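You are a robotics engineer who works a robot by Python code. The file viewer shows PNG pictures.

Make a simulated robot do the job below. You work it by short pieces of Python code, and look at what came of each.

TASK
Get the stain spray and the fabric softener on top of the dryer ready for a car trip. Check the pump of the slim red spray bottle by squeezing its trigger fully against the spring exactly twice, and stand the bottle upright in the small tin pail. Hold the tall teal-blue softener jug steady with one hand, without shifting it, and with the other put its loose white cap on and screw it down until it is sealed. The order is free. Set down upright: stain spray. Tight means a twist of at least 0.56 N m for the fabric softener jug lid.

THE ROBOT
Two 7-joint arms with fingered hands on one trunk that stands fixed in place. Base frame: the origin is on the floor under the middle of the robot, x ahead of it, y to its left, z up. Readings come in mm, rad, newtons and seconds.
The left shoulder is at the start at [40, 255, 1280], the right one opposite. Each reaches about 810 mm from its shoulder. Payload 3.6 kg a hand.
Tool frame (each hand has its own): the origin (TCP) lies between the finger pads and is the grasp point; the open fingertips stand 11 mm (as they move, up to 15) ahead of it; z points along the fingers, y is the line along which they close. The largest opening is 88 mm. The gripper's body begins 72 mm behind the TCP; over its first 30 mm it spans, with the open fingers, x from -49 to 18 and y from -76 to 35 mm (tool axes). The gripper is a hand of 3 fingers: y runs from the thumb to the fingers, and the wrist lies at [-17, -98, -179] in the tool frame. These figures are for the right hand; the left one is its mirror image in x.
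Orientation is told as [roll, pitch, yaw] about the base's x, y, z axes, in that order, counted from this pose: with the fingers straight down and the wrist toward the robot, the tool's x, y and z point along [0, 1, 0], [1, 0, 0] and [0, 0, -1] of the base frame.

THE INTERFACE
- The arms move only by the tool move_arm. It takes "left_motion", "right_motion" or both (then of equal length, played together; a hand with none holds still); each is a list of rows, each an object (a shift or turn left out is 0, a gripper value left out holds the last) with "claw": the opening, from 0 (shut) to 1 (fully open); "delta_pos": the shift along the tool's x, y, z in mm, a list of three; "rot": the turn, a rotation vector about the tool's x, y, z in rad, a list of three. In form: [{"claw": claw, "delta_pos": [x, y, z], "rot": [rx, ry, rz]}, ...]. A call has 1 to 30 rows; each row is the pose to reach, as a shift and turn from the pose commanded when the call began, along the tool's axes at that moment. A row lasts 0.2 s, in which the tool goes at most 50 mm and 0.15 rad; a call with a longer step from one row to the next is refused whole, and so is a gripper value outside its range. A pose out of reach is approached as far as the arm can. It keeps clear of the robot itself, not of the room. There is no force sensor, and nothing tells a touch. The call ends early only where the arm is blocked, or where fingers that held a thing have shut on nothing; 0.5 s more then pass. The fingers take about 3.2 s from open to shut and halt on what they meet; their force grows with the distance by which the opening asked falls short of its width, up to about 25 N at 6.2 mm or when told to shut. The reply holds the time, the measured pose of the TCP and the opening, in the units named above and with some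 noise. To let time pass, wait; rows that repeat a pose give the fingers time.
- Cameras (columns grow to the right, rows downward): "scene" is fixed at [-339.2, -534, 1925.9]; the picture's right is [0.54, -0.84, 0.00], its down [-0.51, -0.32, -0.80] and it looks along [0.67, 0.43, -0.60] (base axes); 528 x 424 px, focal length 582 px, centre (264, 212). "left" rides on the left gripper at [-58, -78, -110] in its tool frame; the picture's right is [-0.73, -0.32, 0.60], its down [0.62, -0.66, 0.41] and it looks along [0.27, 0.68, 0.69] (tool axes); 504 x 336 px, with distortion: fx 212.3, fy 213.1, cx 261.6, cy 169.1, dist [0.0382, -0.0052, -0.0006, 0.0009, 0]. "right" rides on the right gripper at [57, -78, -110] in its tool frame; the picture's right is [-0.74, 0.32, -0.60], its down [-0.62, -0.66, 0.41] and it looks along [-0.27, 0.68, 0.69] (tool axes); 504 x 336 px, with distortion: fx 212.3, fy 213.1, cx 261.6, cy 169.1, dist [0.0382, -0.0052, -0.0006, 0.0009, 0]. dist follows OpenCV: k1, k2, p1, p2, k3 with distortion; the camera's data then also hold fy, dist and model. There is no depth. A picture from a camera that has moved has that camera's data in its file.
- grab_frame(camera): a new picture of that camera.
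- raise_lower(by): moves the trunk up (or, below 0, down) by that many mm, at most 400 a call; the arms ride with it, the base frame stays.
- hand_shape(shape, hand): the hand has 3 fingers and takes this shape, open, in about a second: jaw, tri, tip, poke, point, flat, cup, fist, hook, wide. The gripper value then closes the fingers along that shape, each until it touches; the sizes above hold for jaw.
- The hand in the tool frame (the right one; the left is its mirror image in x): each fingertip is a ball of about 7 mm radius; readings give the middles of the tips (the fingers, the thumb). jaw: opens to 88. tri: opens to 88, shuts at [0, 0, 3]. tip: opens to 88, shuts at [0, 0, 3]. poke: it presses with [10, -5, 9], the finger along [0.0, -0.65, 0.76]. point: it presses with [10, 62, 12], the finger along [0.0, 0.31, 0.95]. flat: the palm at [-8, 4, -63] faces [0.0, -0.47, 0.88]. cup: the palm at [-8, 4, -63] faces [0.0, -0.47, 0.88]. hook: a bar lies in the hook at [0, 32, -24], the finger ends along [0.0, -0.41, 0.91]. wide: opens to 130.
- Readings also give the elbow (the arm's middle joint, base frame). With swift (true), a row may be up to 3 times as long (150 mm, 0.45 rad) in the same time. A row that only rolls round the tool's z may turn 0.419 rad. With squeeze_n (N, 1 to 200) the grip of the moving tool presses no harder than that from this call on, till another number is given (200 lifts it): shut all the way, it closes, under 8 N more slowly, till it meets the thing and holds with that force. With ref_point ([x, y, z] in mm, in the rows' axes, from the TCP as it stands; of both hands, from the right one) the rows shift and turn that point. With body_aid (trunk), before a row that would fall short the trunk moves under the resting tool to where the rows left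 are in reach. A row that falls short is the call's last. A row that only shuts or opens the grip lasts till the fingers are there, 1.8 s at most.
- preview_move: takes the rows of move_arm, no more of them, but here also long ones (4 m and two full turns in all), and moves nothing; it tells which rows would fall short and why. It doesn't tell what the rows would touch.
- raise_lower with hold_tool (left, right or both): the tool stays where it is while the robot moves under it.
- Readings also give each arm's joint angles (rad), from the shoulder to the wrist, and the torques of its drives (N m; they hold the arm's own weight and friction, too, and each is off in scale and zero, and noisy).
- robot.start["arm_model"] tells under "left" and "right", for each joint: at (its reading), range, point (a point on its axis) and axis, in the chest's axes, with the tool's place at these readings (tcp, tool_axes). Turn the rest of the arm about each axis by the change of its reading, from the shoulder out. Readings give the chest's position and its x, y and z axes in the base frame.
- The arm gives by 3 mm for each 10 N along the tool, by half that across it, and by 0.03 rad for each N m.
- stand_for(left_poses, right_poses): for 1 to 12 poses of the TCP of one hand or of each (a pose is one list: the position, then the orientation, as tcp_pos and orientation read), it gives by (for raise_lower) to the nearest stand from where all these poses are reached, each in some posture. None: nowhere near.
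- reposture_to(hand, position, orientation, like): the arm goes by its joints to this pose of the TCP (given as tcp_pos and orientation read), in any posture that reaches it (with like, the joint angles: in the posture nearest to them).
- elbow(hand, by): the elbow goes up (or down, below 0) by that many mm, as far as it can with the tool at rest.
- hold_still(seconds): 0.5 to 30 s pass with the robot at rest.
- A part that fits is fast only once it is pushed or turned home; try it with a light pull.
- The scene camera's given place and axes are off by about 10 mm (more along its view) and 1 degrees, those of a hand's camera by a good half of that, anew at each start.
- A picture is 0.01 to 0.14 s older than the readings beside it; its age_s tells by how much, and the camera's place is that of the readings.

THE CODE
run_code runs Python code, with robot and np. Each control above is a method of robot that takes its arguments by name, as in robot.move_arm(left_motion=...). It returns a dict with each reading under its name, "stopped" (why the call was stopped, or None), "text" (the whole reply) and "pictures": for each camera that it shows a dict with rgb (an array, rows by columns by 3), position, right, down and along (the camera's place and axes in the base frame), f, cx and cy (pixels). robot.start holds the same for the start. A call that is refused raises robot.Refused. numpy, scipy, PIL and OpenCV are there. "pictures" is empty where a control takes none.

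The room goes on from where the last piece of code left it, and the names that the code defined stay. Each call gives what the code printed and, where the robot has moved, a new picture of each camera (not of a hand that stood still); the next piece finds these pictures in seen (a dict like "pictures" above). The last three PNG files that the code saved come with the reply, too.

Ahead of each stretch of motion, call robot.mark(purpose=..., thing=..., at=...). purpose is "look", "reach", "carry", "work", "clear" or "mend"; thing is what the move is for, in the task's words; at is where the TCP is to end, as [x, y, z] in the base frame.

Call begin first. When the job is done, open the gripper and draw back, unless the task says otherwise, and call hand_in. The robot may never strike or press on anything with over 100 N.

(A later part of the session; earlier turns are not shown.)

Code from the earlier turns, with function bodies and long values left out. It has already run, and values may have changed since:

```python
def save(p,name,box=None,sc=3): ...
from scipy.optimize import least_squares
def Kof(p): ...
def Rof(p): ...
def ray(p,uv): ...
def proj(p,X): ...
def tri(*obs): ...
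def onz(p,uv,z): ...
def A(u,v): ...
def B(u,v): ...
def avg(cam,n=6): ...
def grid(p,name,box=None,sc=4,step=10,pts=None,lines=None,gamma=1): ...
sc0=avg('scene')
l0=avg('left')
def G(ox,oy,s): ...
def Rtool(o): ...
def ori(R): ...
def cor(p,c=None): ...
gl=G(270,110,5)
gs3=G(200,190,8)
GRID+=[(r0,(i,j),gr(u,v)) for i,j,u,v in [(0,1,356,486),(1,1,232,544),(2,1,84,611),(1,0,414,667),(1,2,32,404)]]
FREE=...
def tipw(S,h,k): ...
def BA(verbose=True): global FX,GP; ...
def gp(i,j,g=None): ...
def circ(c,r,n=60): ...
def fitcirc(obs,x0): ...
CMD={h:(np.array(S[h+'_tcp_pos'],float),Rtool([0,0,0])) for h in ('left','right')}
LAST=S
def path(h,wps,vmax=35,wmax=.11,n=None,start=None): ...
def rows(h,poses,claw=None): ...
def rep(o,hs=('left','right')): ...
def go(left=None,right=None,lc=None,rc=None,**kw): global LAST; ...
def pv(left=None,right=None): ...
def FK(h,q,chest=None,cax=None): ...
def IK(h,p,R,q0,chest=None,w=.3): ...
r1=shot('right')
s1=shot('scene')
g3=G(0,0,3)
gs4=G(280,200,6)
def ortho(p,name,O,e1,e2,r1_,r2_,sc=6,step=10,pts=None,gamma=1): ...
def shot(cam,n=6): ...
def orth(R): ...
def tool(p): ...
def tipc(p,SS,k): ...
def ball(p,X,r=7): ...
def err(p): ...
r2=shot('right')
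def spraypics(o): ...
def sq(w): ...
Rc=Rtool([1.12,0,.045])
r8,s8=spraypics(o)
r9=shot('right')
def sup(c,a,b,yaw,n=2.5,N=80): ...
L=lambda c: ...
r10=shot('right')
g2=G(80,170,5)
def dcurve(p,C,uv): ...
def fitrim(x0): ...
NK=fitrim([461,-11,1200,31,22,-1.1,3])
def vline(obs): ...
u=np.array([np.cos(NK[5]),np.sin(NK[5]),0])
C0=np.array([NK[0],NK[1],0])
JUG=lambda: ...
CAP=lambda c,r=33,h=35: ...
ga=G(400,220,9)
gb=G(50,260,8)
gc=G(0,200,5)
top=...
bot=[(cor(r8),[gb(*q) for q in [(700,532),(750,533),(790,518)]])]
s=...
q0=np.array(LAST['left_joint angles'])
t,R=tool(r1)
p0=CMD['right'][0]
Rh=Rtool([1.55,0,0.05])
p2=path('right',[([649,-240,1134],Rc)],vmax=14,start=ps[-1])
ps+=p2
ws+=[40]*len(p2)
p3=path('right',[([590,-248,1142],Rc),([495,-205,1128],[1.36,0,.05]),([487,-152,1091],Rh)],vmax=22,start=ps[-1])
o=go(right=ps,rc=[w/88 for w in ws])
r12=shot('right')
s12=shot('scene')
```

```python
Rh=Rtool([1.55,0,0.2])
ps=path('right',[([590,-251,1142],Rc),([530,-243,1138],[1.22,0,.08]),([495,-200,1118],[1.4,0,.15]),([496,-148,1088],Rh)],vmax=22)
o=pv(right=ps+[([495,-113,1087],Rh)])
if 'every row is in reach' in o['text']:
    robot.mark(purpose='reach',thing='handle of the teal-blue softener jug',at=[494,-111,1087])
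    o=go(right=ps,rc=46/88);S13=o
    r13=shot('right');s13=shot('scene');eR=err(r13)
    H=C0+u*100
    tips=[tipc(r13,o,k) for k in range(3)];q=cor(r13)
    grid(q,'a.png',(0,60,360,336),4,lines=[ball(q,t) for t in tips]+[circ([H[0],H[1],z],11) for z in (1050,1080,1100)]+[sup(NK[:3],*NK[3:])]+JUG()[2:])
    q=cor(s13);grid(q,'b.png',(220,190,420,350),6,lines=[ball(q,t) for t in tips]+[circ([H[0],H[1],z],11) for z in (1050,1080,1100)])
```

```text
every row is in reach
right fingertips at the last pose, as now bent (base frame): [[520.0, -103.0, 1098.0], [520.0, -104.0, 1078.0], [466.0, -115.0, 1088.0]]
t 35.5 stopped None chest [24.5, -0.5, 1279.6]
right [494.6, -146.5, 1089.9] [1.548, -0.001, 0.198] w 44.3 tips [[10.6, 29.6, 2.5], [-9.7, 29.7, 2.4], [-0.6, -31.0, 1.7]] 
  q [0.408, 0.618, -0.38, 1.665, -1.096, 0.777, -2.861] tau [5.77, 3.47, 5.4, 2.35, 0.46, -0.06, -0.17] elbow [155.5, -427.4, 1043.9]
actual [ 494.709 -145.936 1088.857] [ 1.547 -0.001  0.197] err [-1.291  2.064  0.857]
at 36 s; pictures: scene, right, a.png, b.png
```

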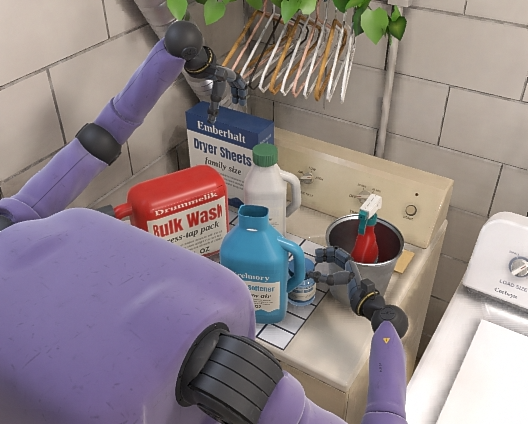

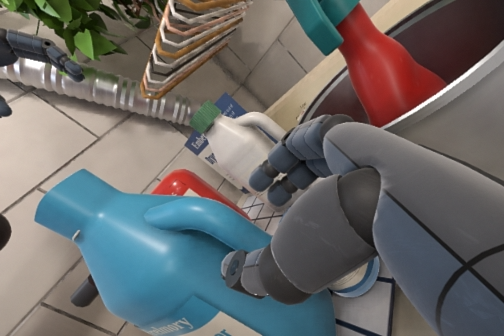

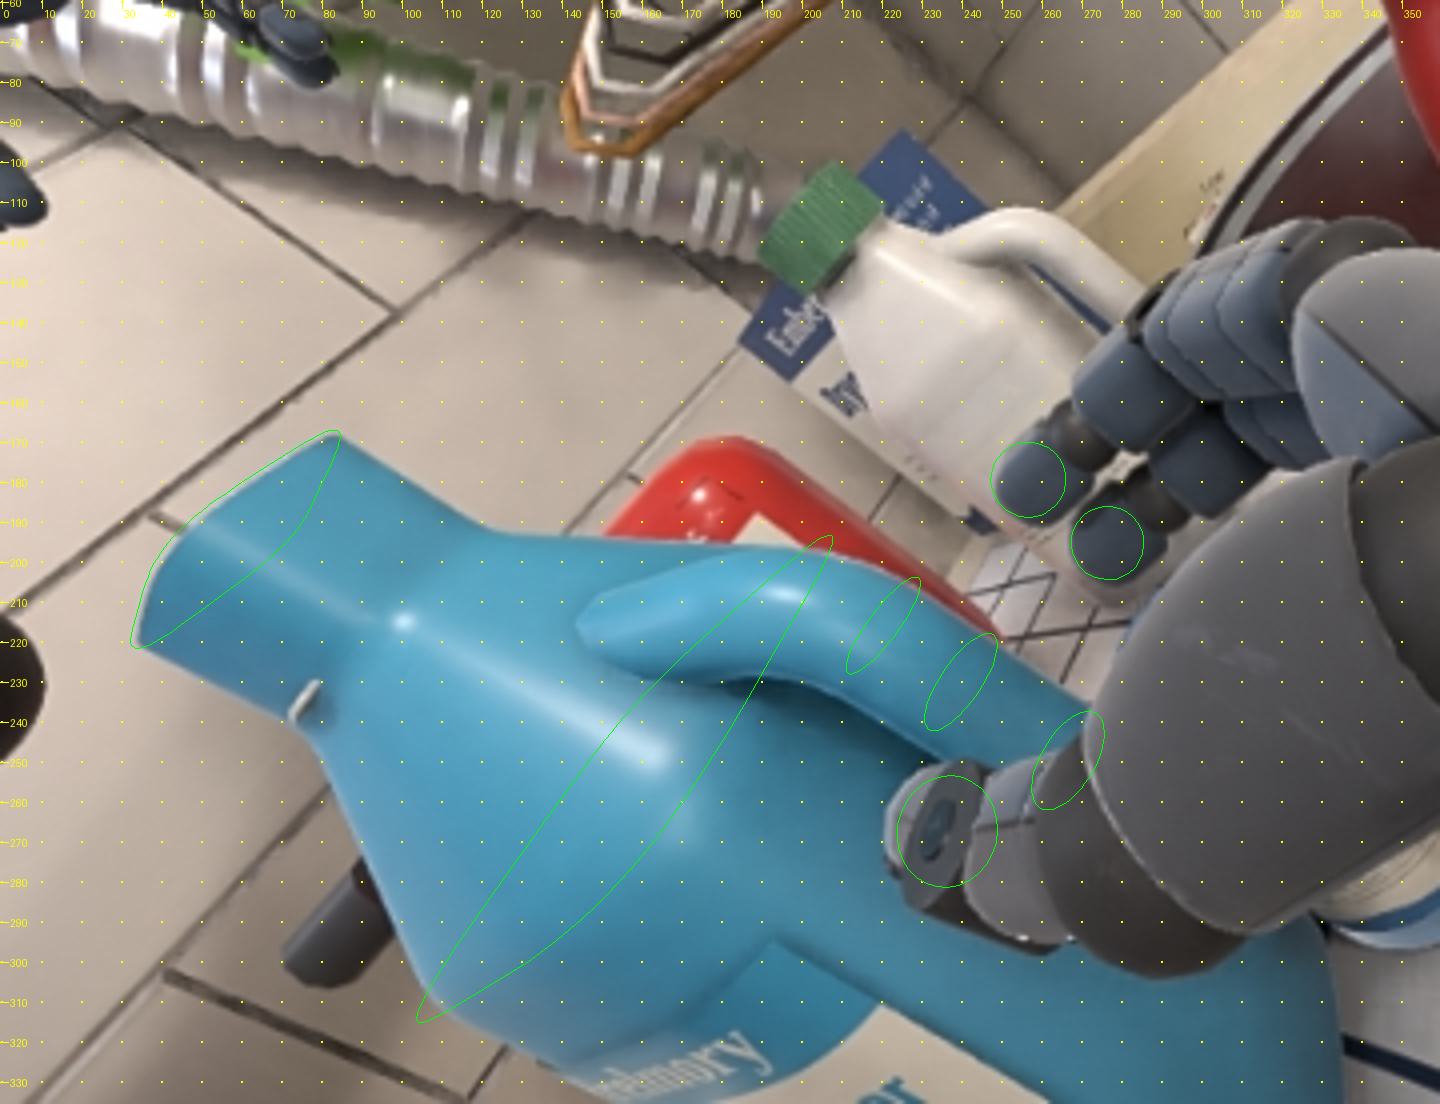

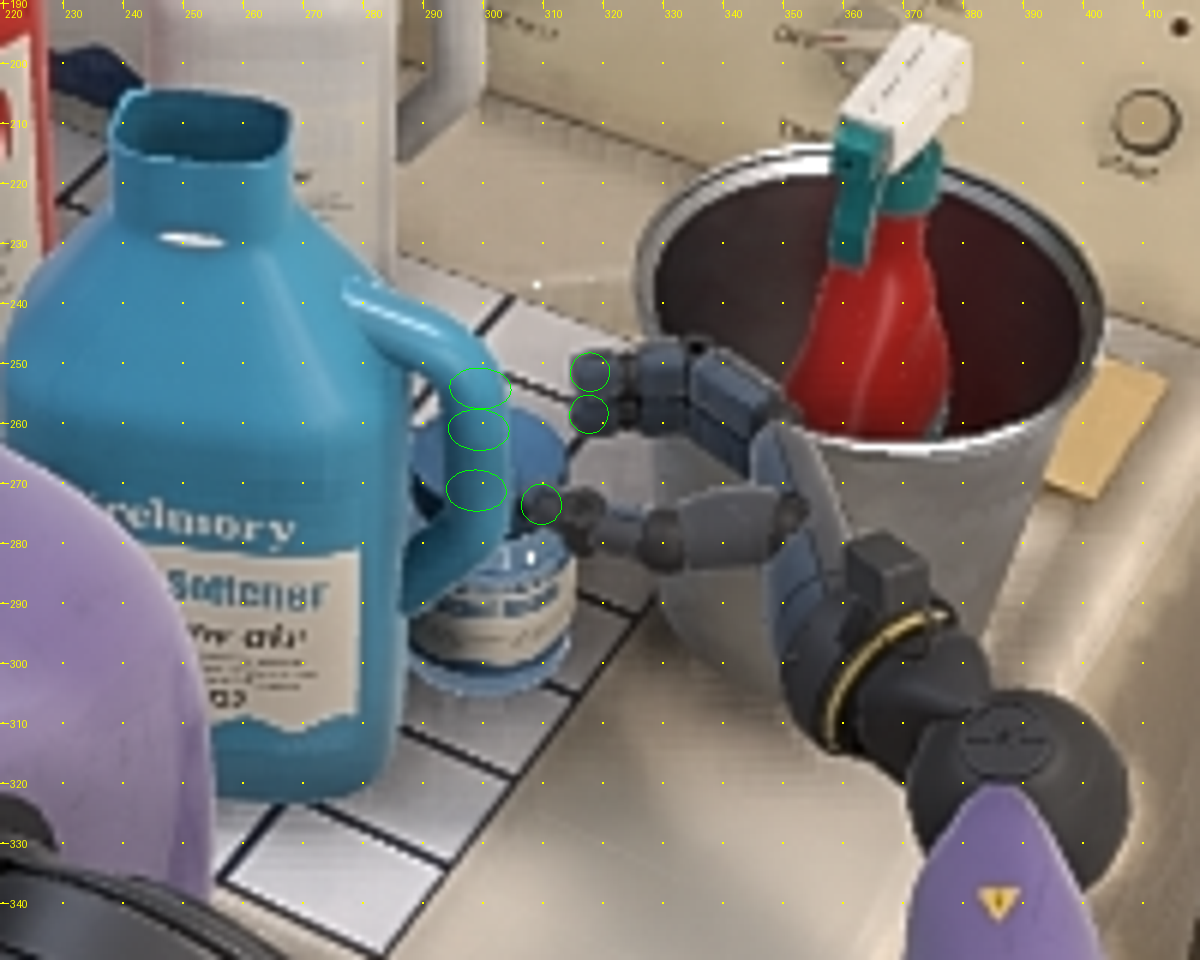

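```python
Y=lambda y:Rtool([0,0,y])
N=np.array([455,-16.4,1200.])
pre=[([420,125,1200],Y(0)),([420,110,1050],Y(0)),([420,92,935],Y(0)),([420,120,1100],Y(0)),([420,110,1260],Y(0))]
for y0 in (0.6,1.0,1.4,1.8):
    L_=pre+[(N+[0,0,50],Y(y0)),(N,Y(y0))]+[(N,Y(y)) for y in np.arange(y0-.3,-3.5,-.3)]
    print(y0,[(i+1,round(ori(x[1])[2],1)) for i,x in enumerate(L_)][-6:]);pv(left=L_)
```

```text
0.6 [(15, np.float64(-1.8)), (16, np.float64(-2.1)), (17, np.float64(-2.4)), (18, np.float64(-2.7)), (19, np.float64(-3.0)), (20, np.float64(3.0))]
left hand would fall short: row 20 (row 20: joint 2, 6 at its end (1 is at the shoulder); short by 2.0 mm and 0.995 rad; the last pose is in reach with the trunk moved by 50.0 mm; with body_aid the robot looks for a place from which the rows are in reach)
left fingertips at the last pose, as now bent (base frame): [[404.0, 3.0, 1198.0], [401.0, -17.0, 1198.0], [503.0, -23.0, 1200.0]]
1.0 [(17, np.float64(-2.0)), (18, np.float64(-2.3)), (19, np.float64(-2.6)), (20, np.float64(-2.9)), (21, np.float64(3.1)), (22, np.float64(2.8))]
left hand would fall short: row 21, 22 (row 21: joint 2, 6 at its end (1 is at the shoulder); short by 2.0 mm and 1.1 rad; no clear posture reaches the last pose from here; it does with the tool turned by [-0.087, -0.244, 0.0] rad about the base axes; with body_aid the robot looks for a place from which the rows are in reach)
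left fingertips at the last pose, as now bent (base frame): [[409.0, 13.0, 1198.0], [402.0, -6.0, 1198.0], [501.0, -33.0, 1200.0]]
1.4 [(18, np.float64(-1.9)), (19, np.float64(-2.2)), (20, np.float64(-2.5)), (21, np.float64(-2.8)), (22, np.float64(-3.1)), (23, np.float64(2.9))]
left hand would fall short: row 23 (row 23: joint 2, 6 at its end (1 is at the shoulder); short by 2.0 mm and 0.908 rad; no clear posture reaches the last pose from here; it does with the tool turned by [-0.07, -0.262, 0.0] rad about the base axes; with body_aid the robot looks for a place from which the rows are in reach)
left fingertips at the last pose, as now bent (base frame): [[406.0, 8.0, 1198.0], [401.0, -11.0, 1198.0], [502.0, -28.0, 1200.0]]
1.8 [(19, np.float64(-1.8)), (20, np.float64(-2.1)), (21, np.float64(-2.4)), (22, np.float64(-2.7)), (23, np.float64(-3.0)), (24, np.float64(3.0))]
left hand would fall short: row 6, 24 (row 6: joint 2, 6 at its end (1 is at the shoulder); short by 3.0 mm and 0.035 rad; the last pose is in reach with the trunk moved by 50.0 mm; with body_aid the robot looks for a place from which the rows are in reach)
left fingertips at the last pose, as now bent (base frame): [[404.0, 3.0, 1198.0], [401.0, -17.0, 1198.0], [503.0, -23.0, 1200.0]]
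at 36 s; pictures: scene
```

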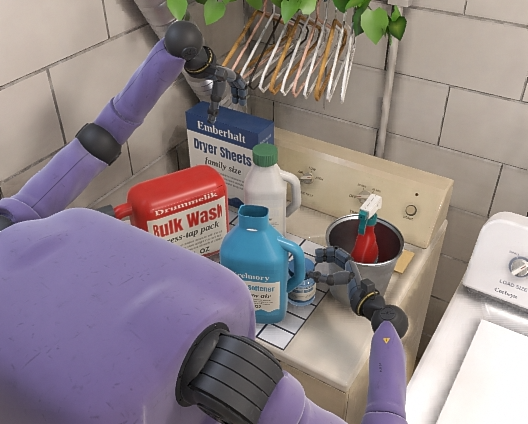

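```python
print('leaf',tri((cor(sc0),(206.5,24.5)),(cor(l0),B(136,461)),(cor(r9),g3(136,205))))
print('leaf2',tri((cor(sc0),(284.5,23)),(cor(r9),g3(233,186))))
eR=np.array([-1.3,1.8,.9])
T=np.array([494.7,-110.3,1085])-eR
ps=path('right',[(T+[2,-14,1],Rh),(T,Rh)],vmax=11)
n=len(ps);ws=[46]*(n-2)+[41,36]
ps+=[(T,Rh)]*3;ws+=[30,24,8]
o=go(right=ps,rc=[w/88 for w in ws]);S14=o
r14=shot('right');s14=shot('scene');err(r14)
tips=[tipc(r14,o,k) for k in range(3)];q=cor(r14)
grid(q,'a.png',(0,60,360,336),4,lines=[ball(q,t) for t in tips]+[circ([H[0],H[1],z],11) for z in (1050,1080,1100)]+[sup(NK[:3],*NK[3:])])
q=cor(s14);grid(q,'b.png',(220,190,420,350),6,lines=[ball(q,t) for t in tips]+[sup(NK[:3],*NK[3:])])
```

```text
leaf (array([ 670.211,  245.15 , 1462.724]), [17.3, 12.7, 17.8])
leaf2 (array([ 658.295,   75.639, 1469.909]), [58.7, 58.7])
t 38.0 stopped None chest [24.4, -0.6, 1279.6]
right [496.9, -111.0, 1086.6] [1.548, -0.001, 0.198] w 21.1 tips [[10.5, 17.8, 3.2], [-9.5, 17.9, 3.2], [0.2, -16.4, 2.5]] 
  q [0.436, 0.569, -0.447, 1.676, -1.166, 0.712, -2.822] tau [6.1, 2.45, 4.8, 2.32, 0.48, -0.08, -0.11] elbow [164.7, -412.5, 1038.5]
actual [ 496.437 -111.969 1085.134] [ 1.547 -0.     0.198] err [0.437 0.131 1.034]
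at 38 s; pictures: scene, right, a.png, b.png
```

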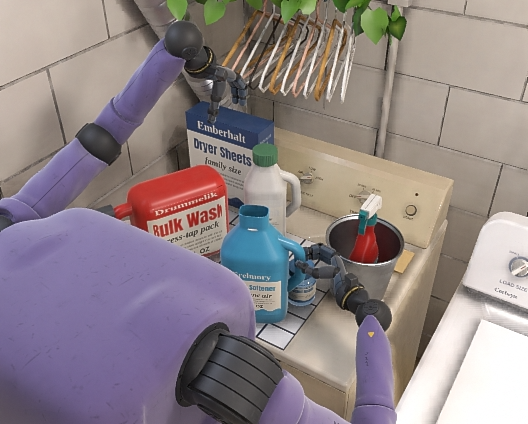

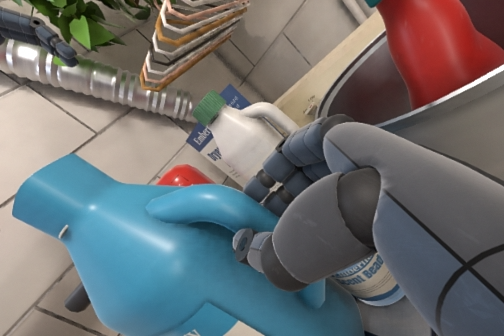

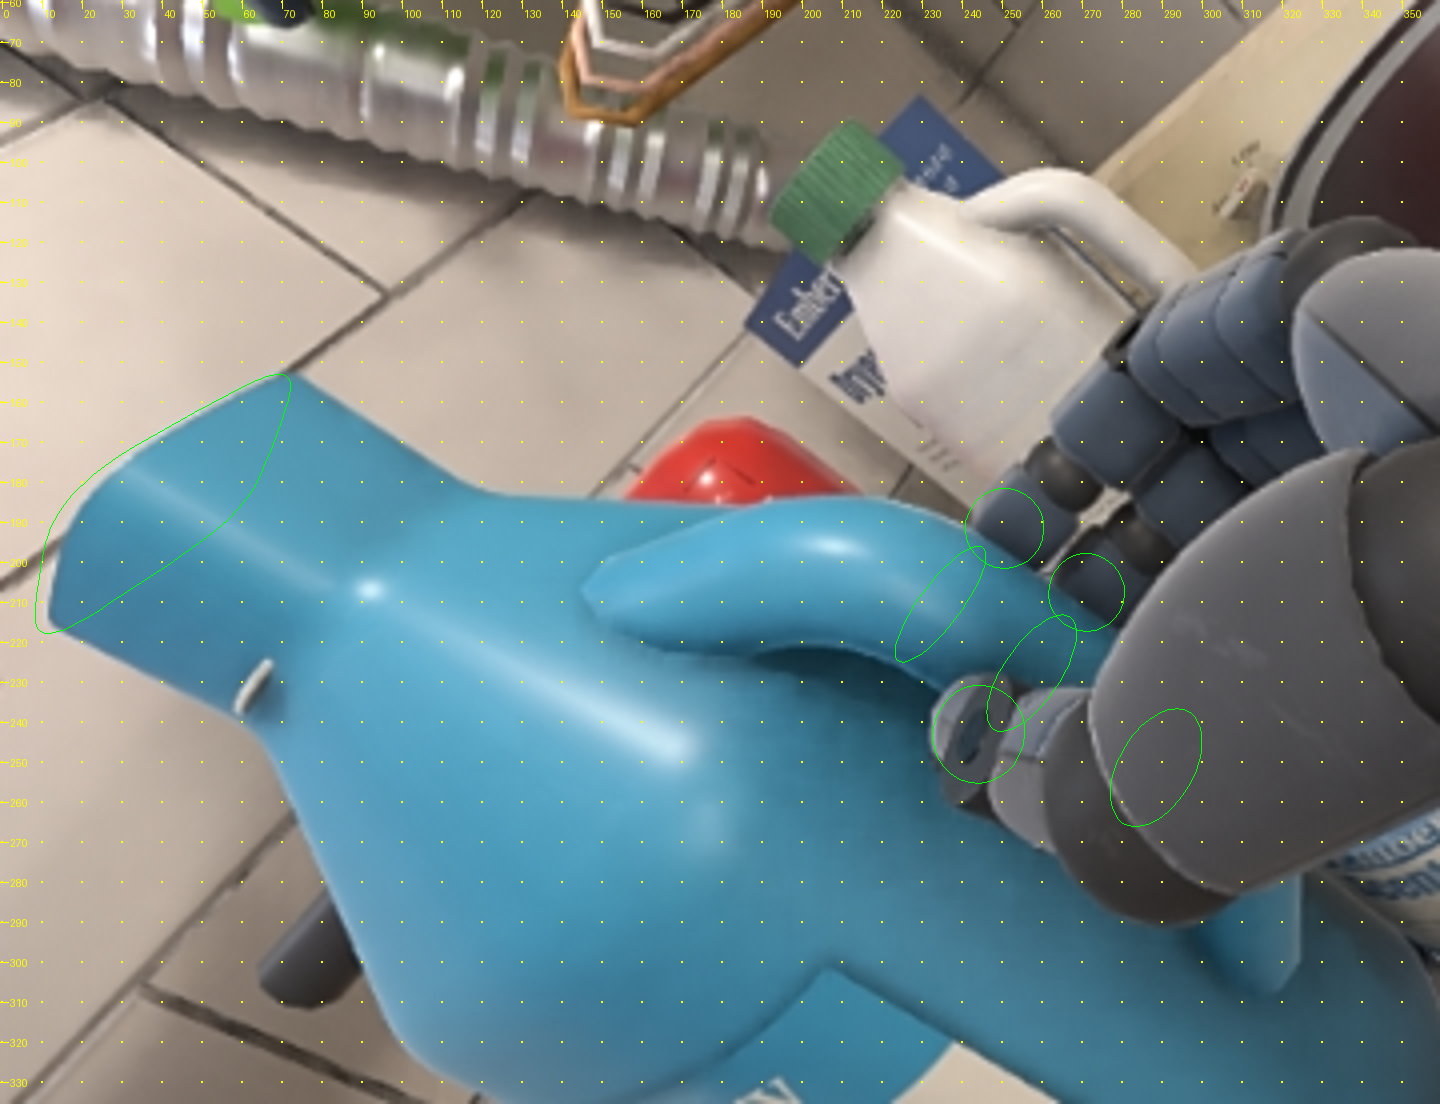

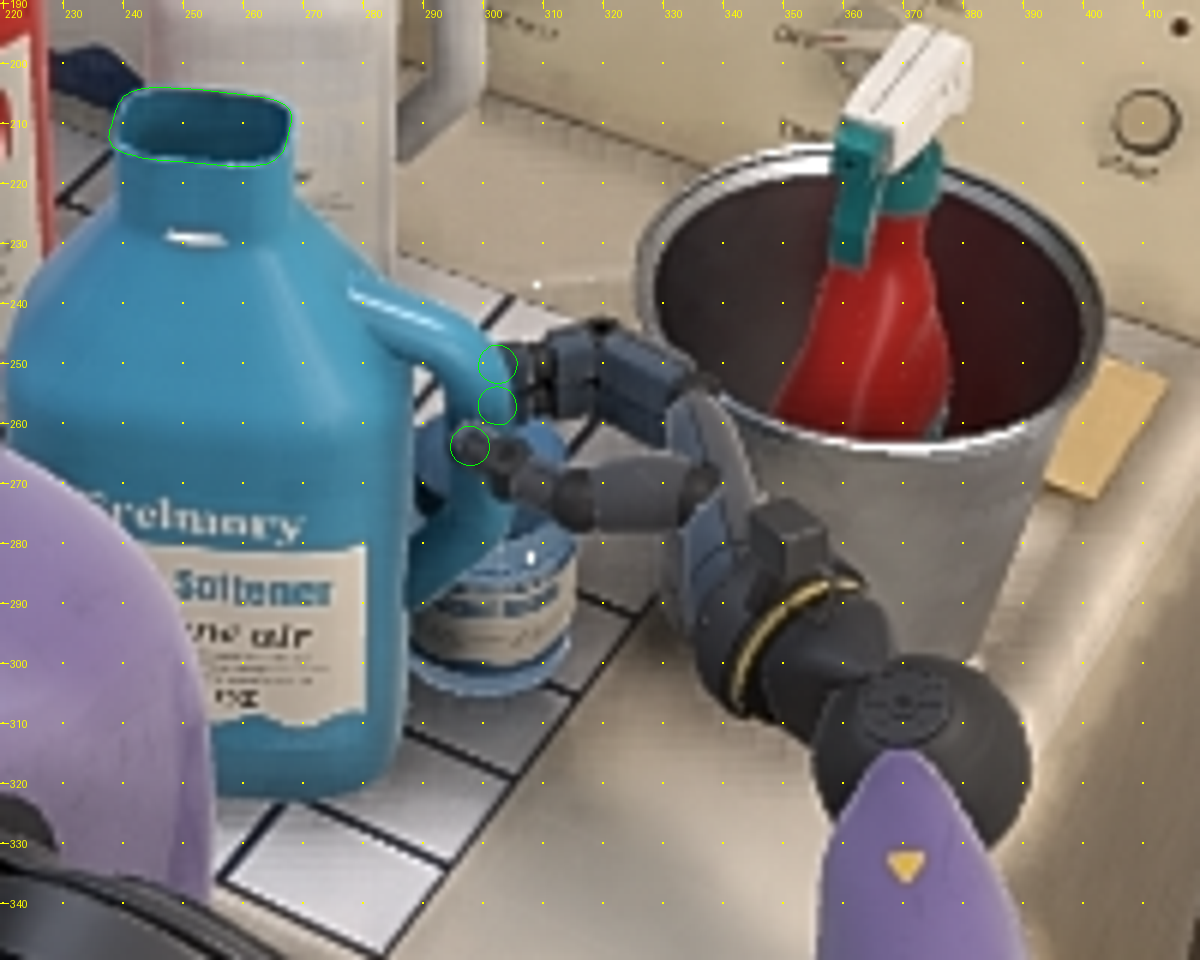

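```python
robot.mark(purpose='reach',thing='white cap of the softener jug',at=[420,92,935])
ps=path('left',[([470,120,1315],Y(0)),([428,118,1230],Y(0))],vmax=30)
o=go(left=ps);S15=o;rep(o,['right'])
l15=shot('left');s15=shot('scene');r15=shot('right');eL=err(l15)
grid(cor(l15),'a.png',None,3,20,lines=CAP([420,92],37.5,32)+[sup(NK[:3],*NK[3:])],pts=[gp(i,j) for i in range(7) for j in range(5)])
```

```text
t 40.6 stopped None chest [22.0, -0.1, 1282.5]
left [425.9, 121.2, 1231.6] [0.001, 0.0, 0.0] w 88.0 tips [[-10.2, 51.1, 2.4], [10.6, 50.5, 3.2], [0.3, -50.8, 0.8]] 
  q [1.822, 0.637, -1.318, 2.162, 1.26, -1.747, 1.452] tau [13.85, 0.44, 4.97, -1.83, -0.49, 0.14, 0.01] elbow [300.7, 417.7, 1341.9]
t 40.6 stopped None chest [22.0, -0.1, 1282.5]
right [496.8, -110.6, 1086.6] [1.548, -0.001, 0.198] w 20.8 tips [[9.9, 16.9, 2.5], [-10.0, 17.3, 3.0], [0.2, -16.4, 2.5]] 
  q [0.433, 0.564, -0.445, 1.665, -1.161, 0.717, -2.834] tau [5.54, 2.77, 4.2, 2.62, 0.46, -0.03, -0.08] elbow [163.1, -413.0, 1040.0]
actual [ 424.917  120.058 1230.795] [ 0.002 -0.    -0.   ] err [-3.083  2.058  0.795]
at 41 s; pictures: scene, left, a.png
```

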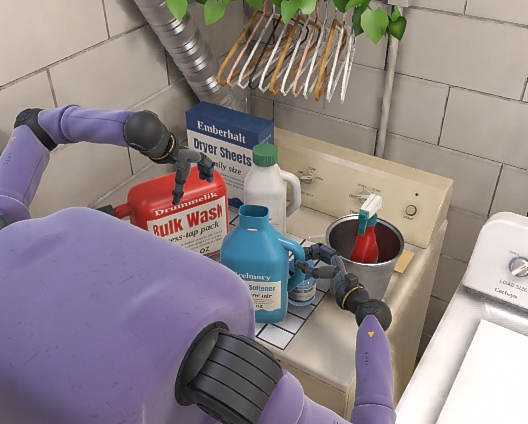

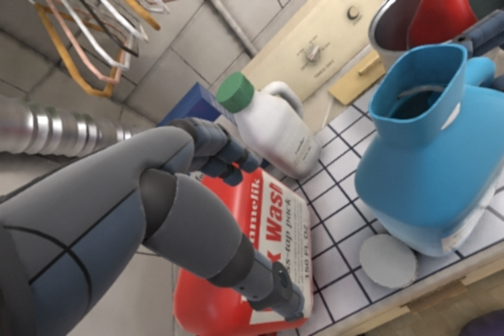

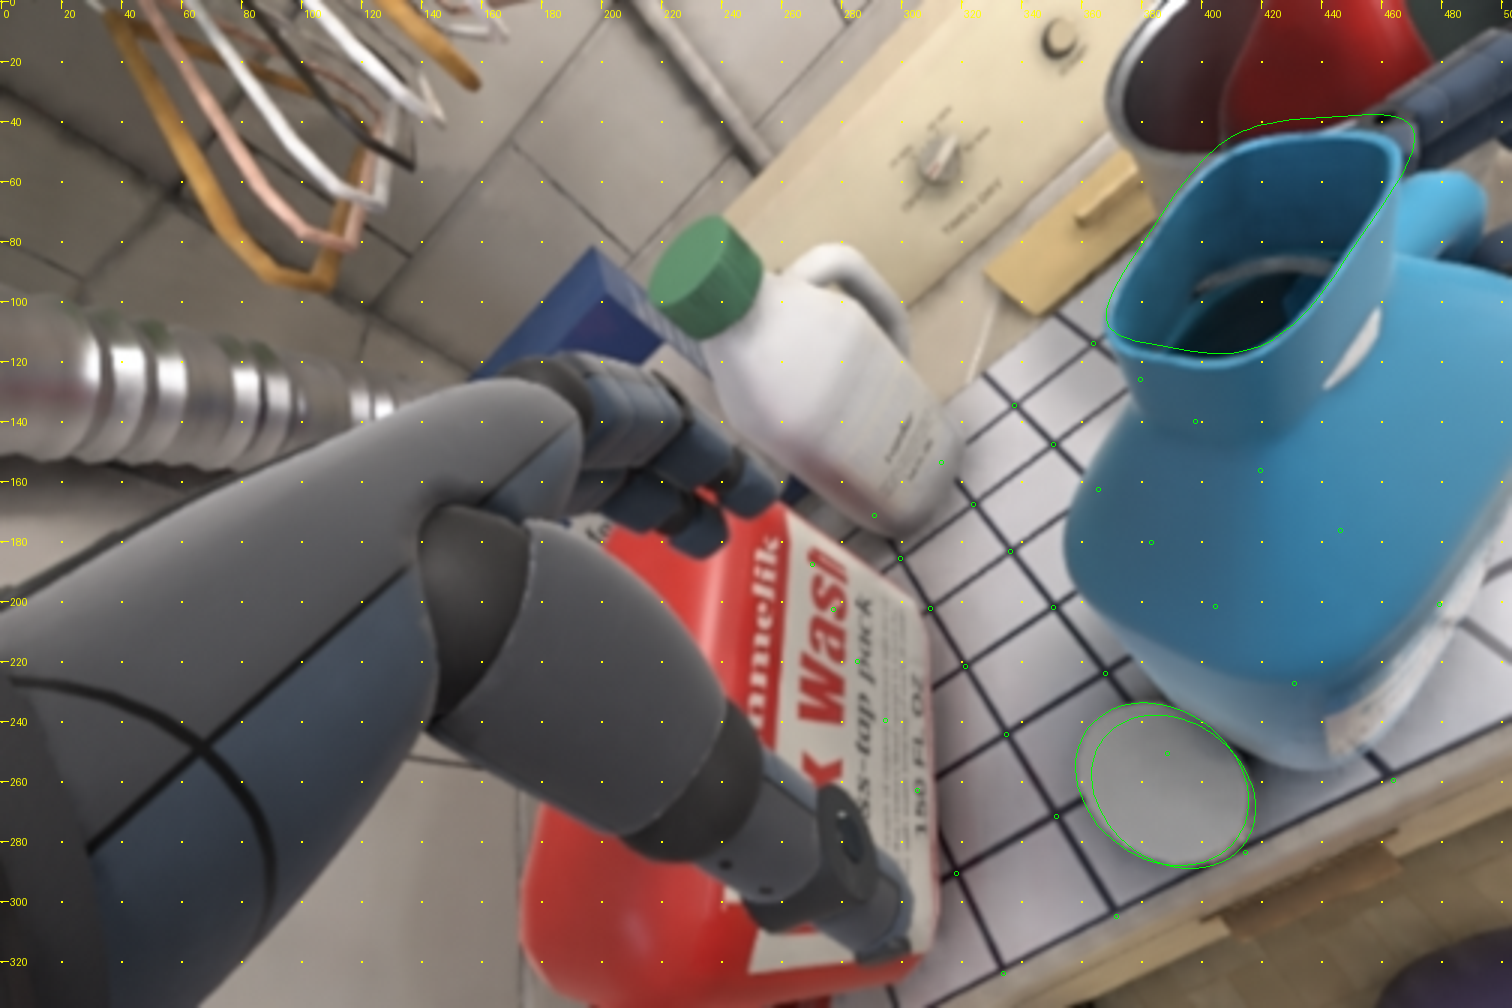

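```python
eL=np.array([-2.5,2,.8])
ps=path('left',[(np.array([420,110,1090])-eL,Y(0)),(np.array([419,95,985])-eL,Y(0))],vmax=28)
o=go(left=ps);S16=o;rep(o,['right'])
l16=shot('left');s16=shot('scene');err(l16)
grid(cor(l16),'a.png',(220,80,504,336),4.5,10,lines=CAP([419,92],36,32),pts=[gp(i,j) for i in range(7) for j in range(5)])
grid(cor(l15),'b.png',(280,100,504,336),5,10)
grid(cor(l15),'c.png',(350,20,490,160),8,10)
```

```text
t 43.3 stopped None chest [23.4, -0.4, 1279.6]
left [420.1, 93.1, 986.7] [0.001, 0.0, 0.0] w 88.0 tips [[-10.2, 51.1, 2.4], [10.6, 50.5, 3.2], [0.3, -50.8, 0.8]] 
  q [1.384, 0.564, -1.723, 2.168, 0.599, -1.522, 1.691] tau [13.76, 0.66, 4.94, 1.39, -0.56, 0.09, 0.06] elbow [307.8, 395.8, 1207.1]
t 43.3 stopped None chest [23.4, -0.4, 1279.6]
right [496.8, -110.6, 1086.6] [1.548, -0.001, 0.198] w 20.8 tips [[9.9, 16.9, 2.5], [-10.0, 17.3, 3.0], [0.2, -16.4, 2.5]] 
  q [0.436, 0.567, -0.447, 1.674, -1.164, 0.714, -2.824] tau [5.72, 2.09, 4.4, 2.53, 0.44, -0.05, -0.07] elbow [166.9, -413.4, 1038.5]
actual [417.885  93.53  987.421] [0.003 0.002 0.001] err [-3.615  0.53   3.221]
at 43 s; pictures: scene, left, a.png, b.png, c.png
```

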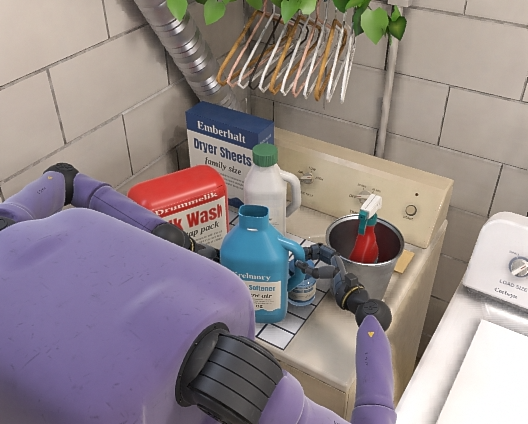

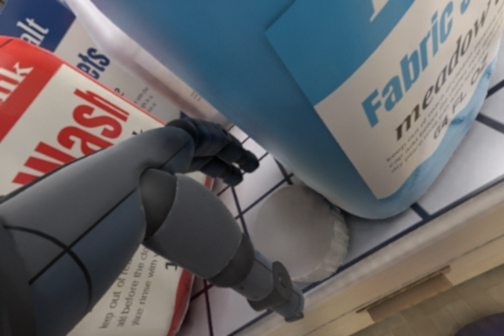

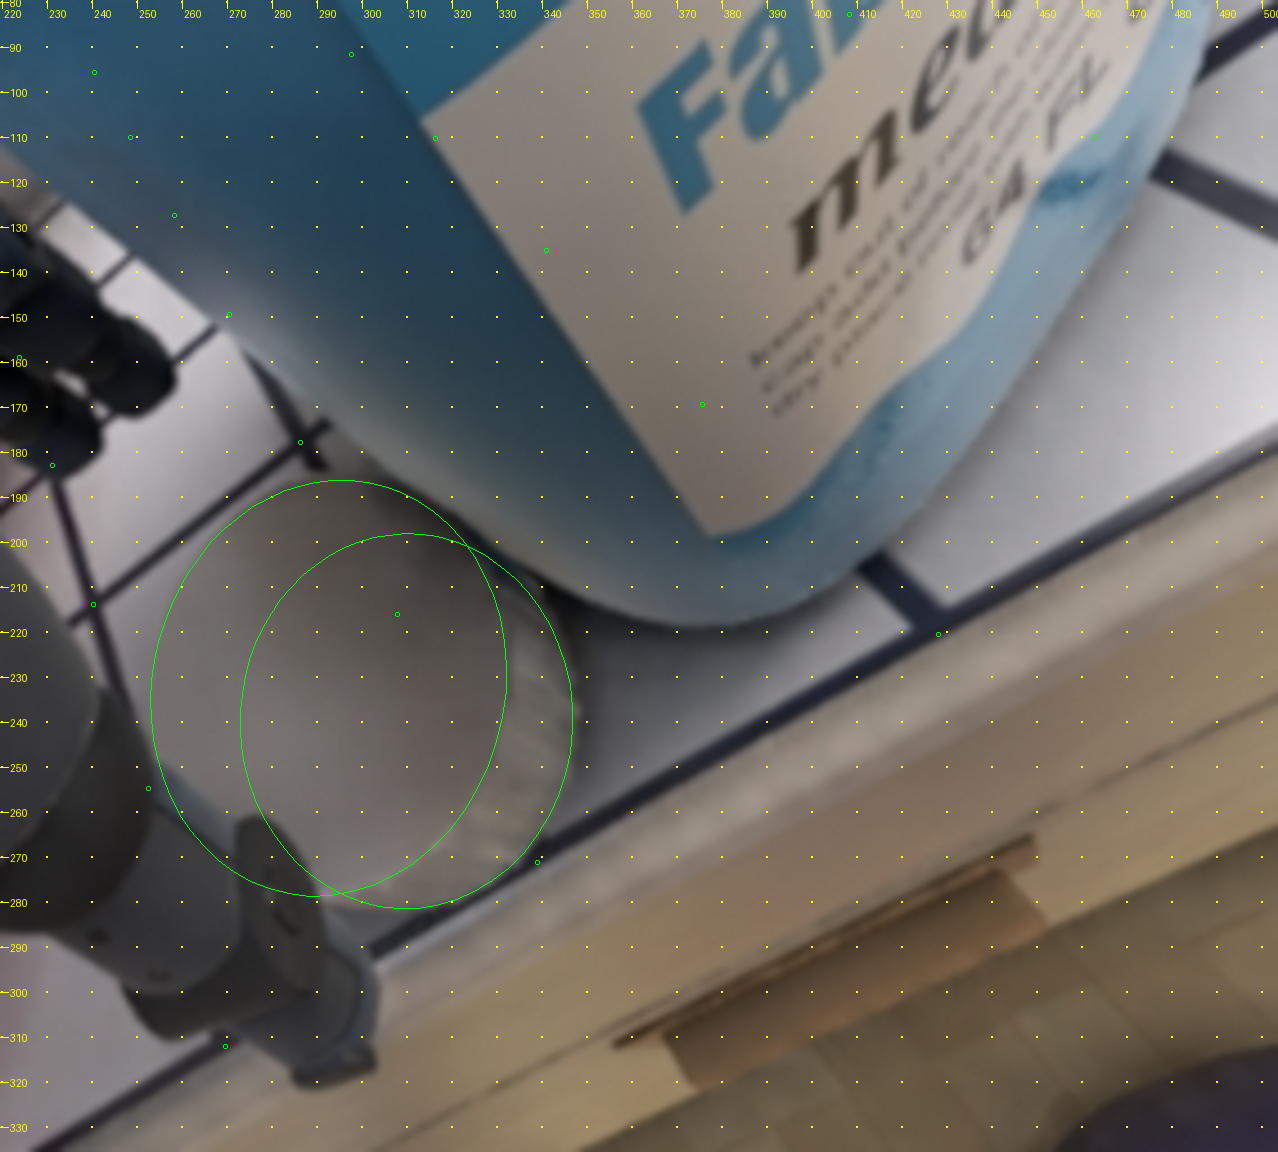

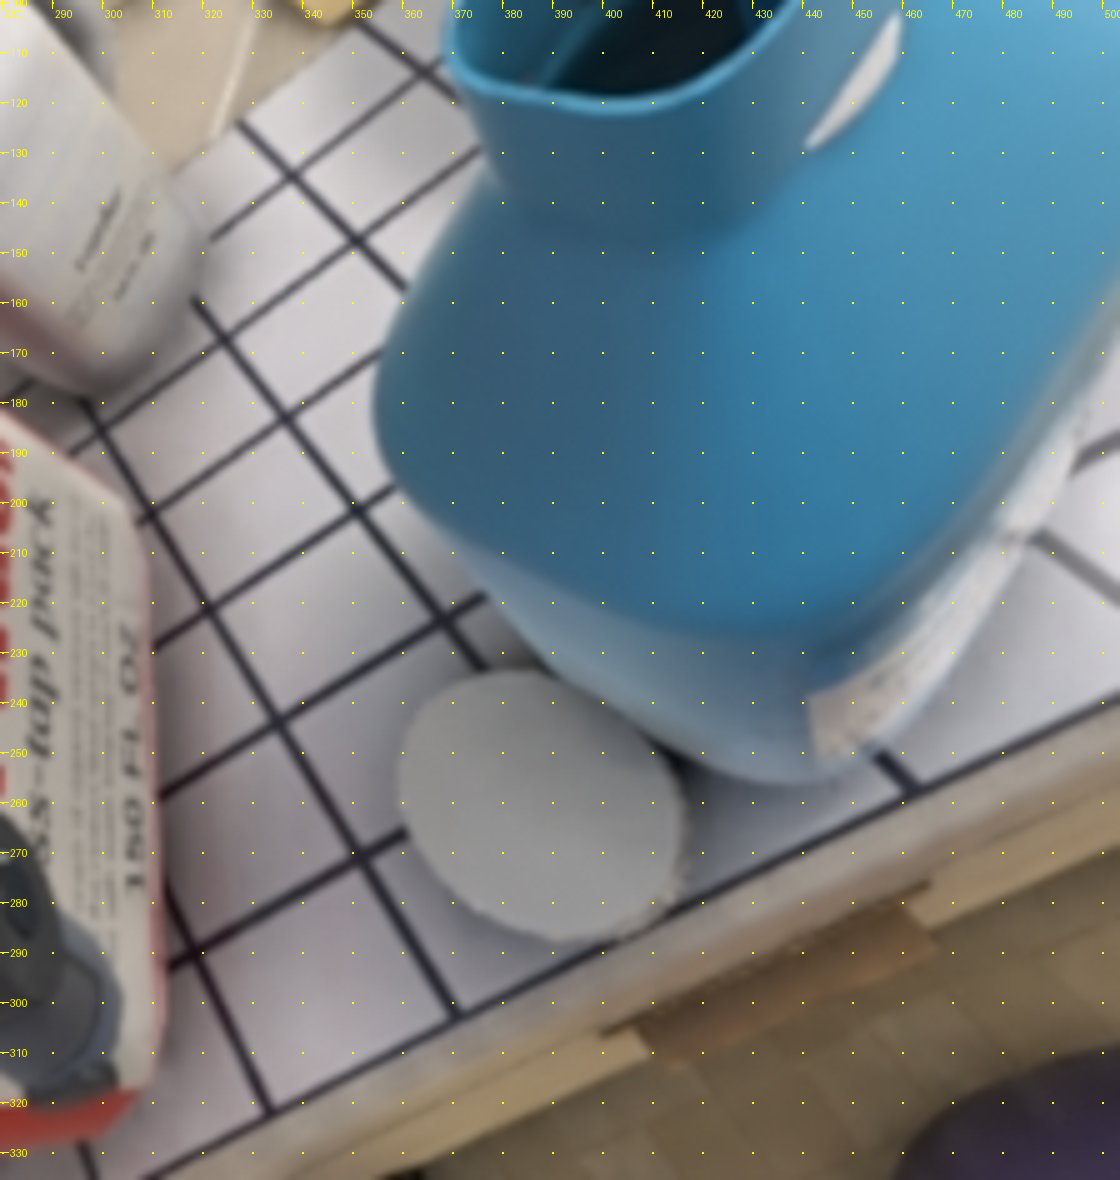

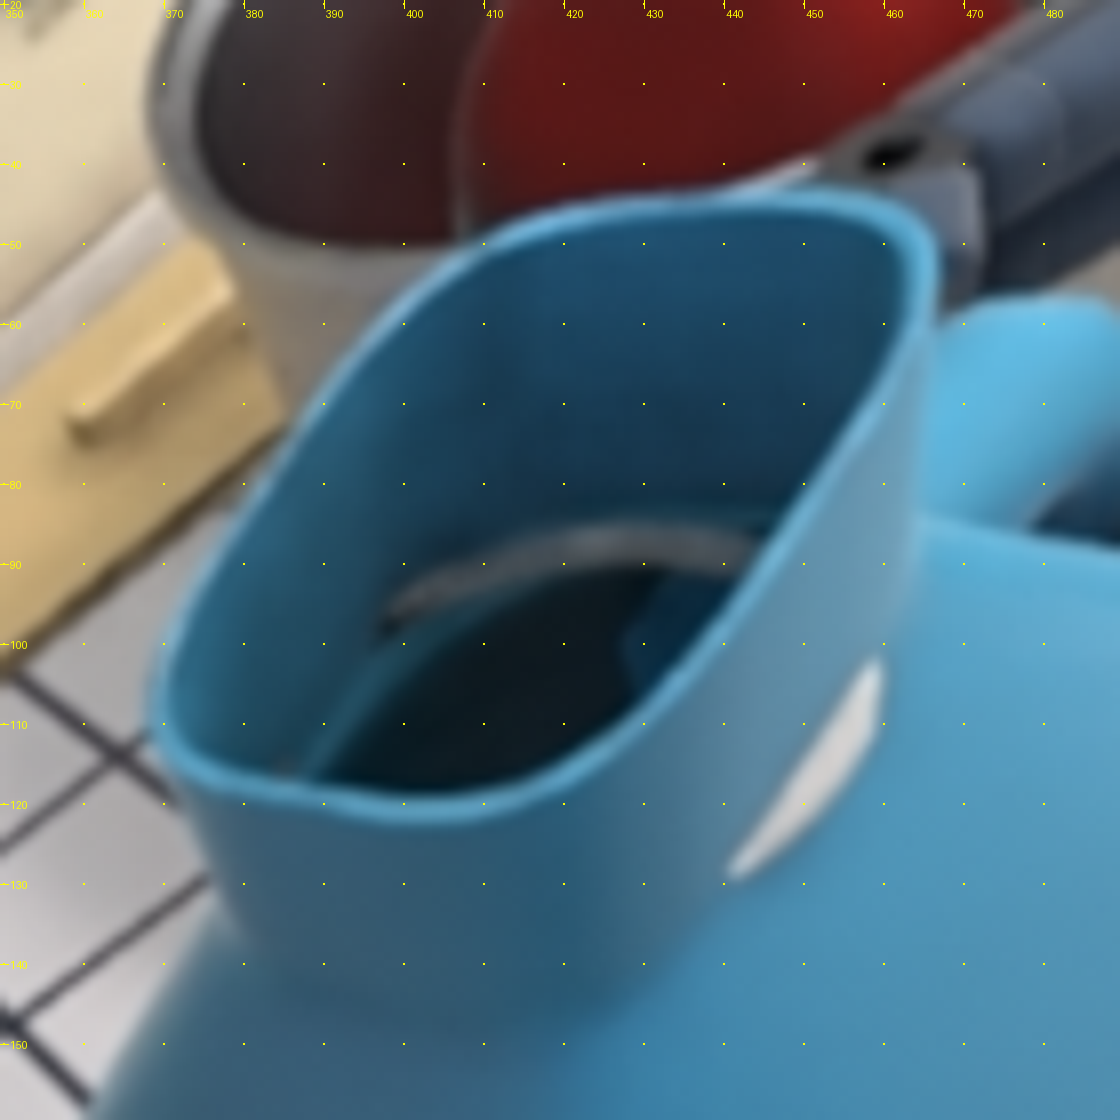

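```python
g15=G(280,100,5);g15c=G(350,20,8);g16=G(220,80,4.5);g14=G(0,60,4);gs14=G(220,190,6)
GRID+=[(l15,(i,j),g15(u_,v_)) for i,j,u_,v_ in [(0,0,423,71),(0,1,292,175),(1,1,356,240),(1,2,227,338),(2,2,287,418),(3,2,357,512),(4,2,442,621),(1,3,104,430),(2,3,153,513),(3,3,211,609),(4,3,278,722),(5,3,360,858),(5,4,196,952)]]
GRID+=[(l16,(i,j),g16(u_,v_)) for i,j,u_,v_ in [(4,2,303,442),(4,3,97,603)]]
FREE['kt'].append((l15,g3(938,159)));FREE['start'].append((l15,g3(1063,38)))
q=cor(s15);tips=[tipc(l15,S15,k) for k in range(3)]
grid(q,'a.png',(160,140,290,240),9,lines=[ball(q,t) for t in tips])
grid(cor(s16),'b.png',(228,195,280,240),20,5)
grid(cor(r15),'c.png',(0,140,130,260),8)
```

```text
at 43 s; pictures: a.png, b.png, c.png
```

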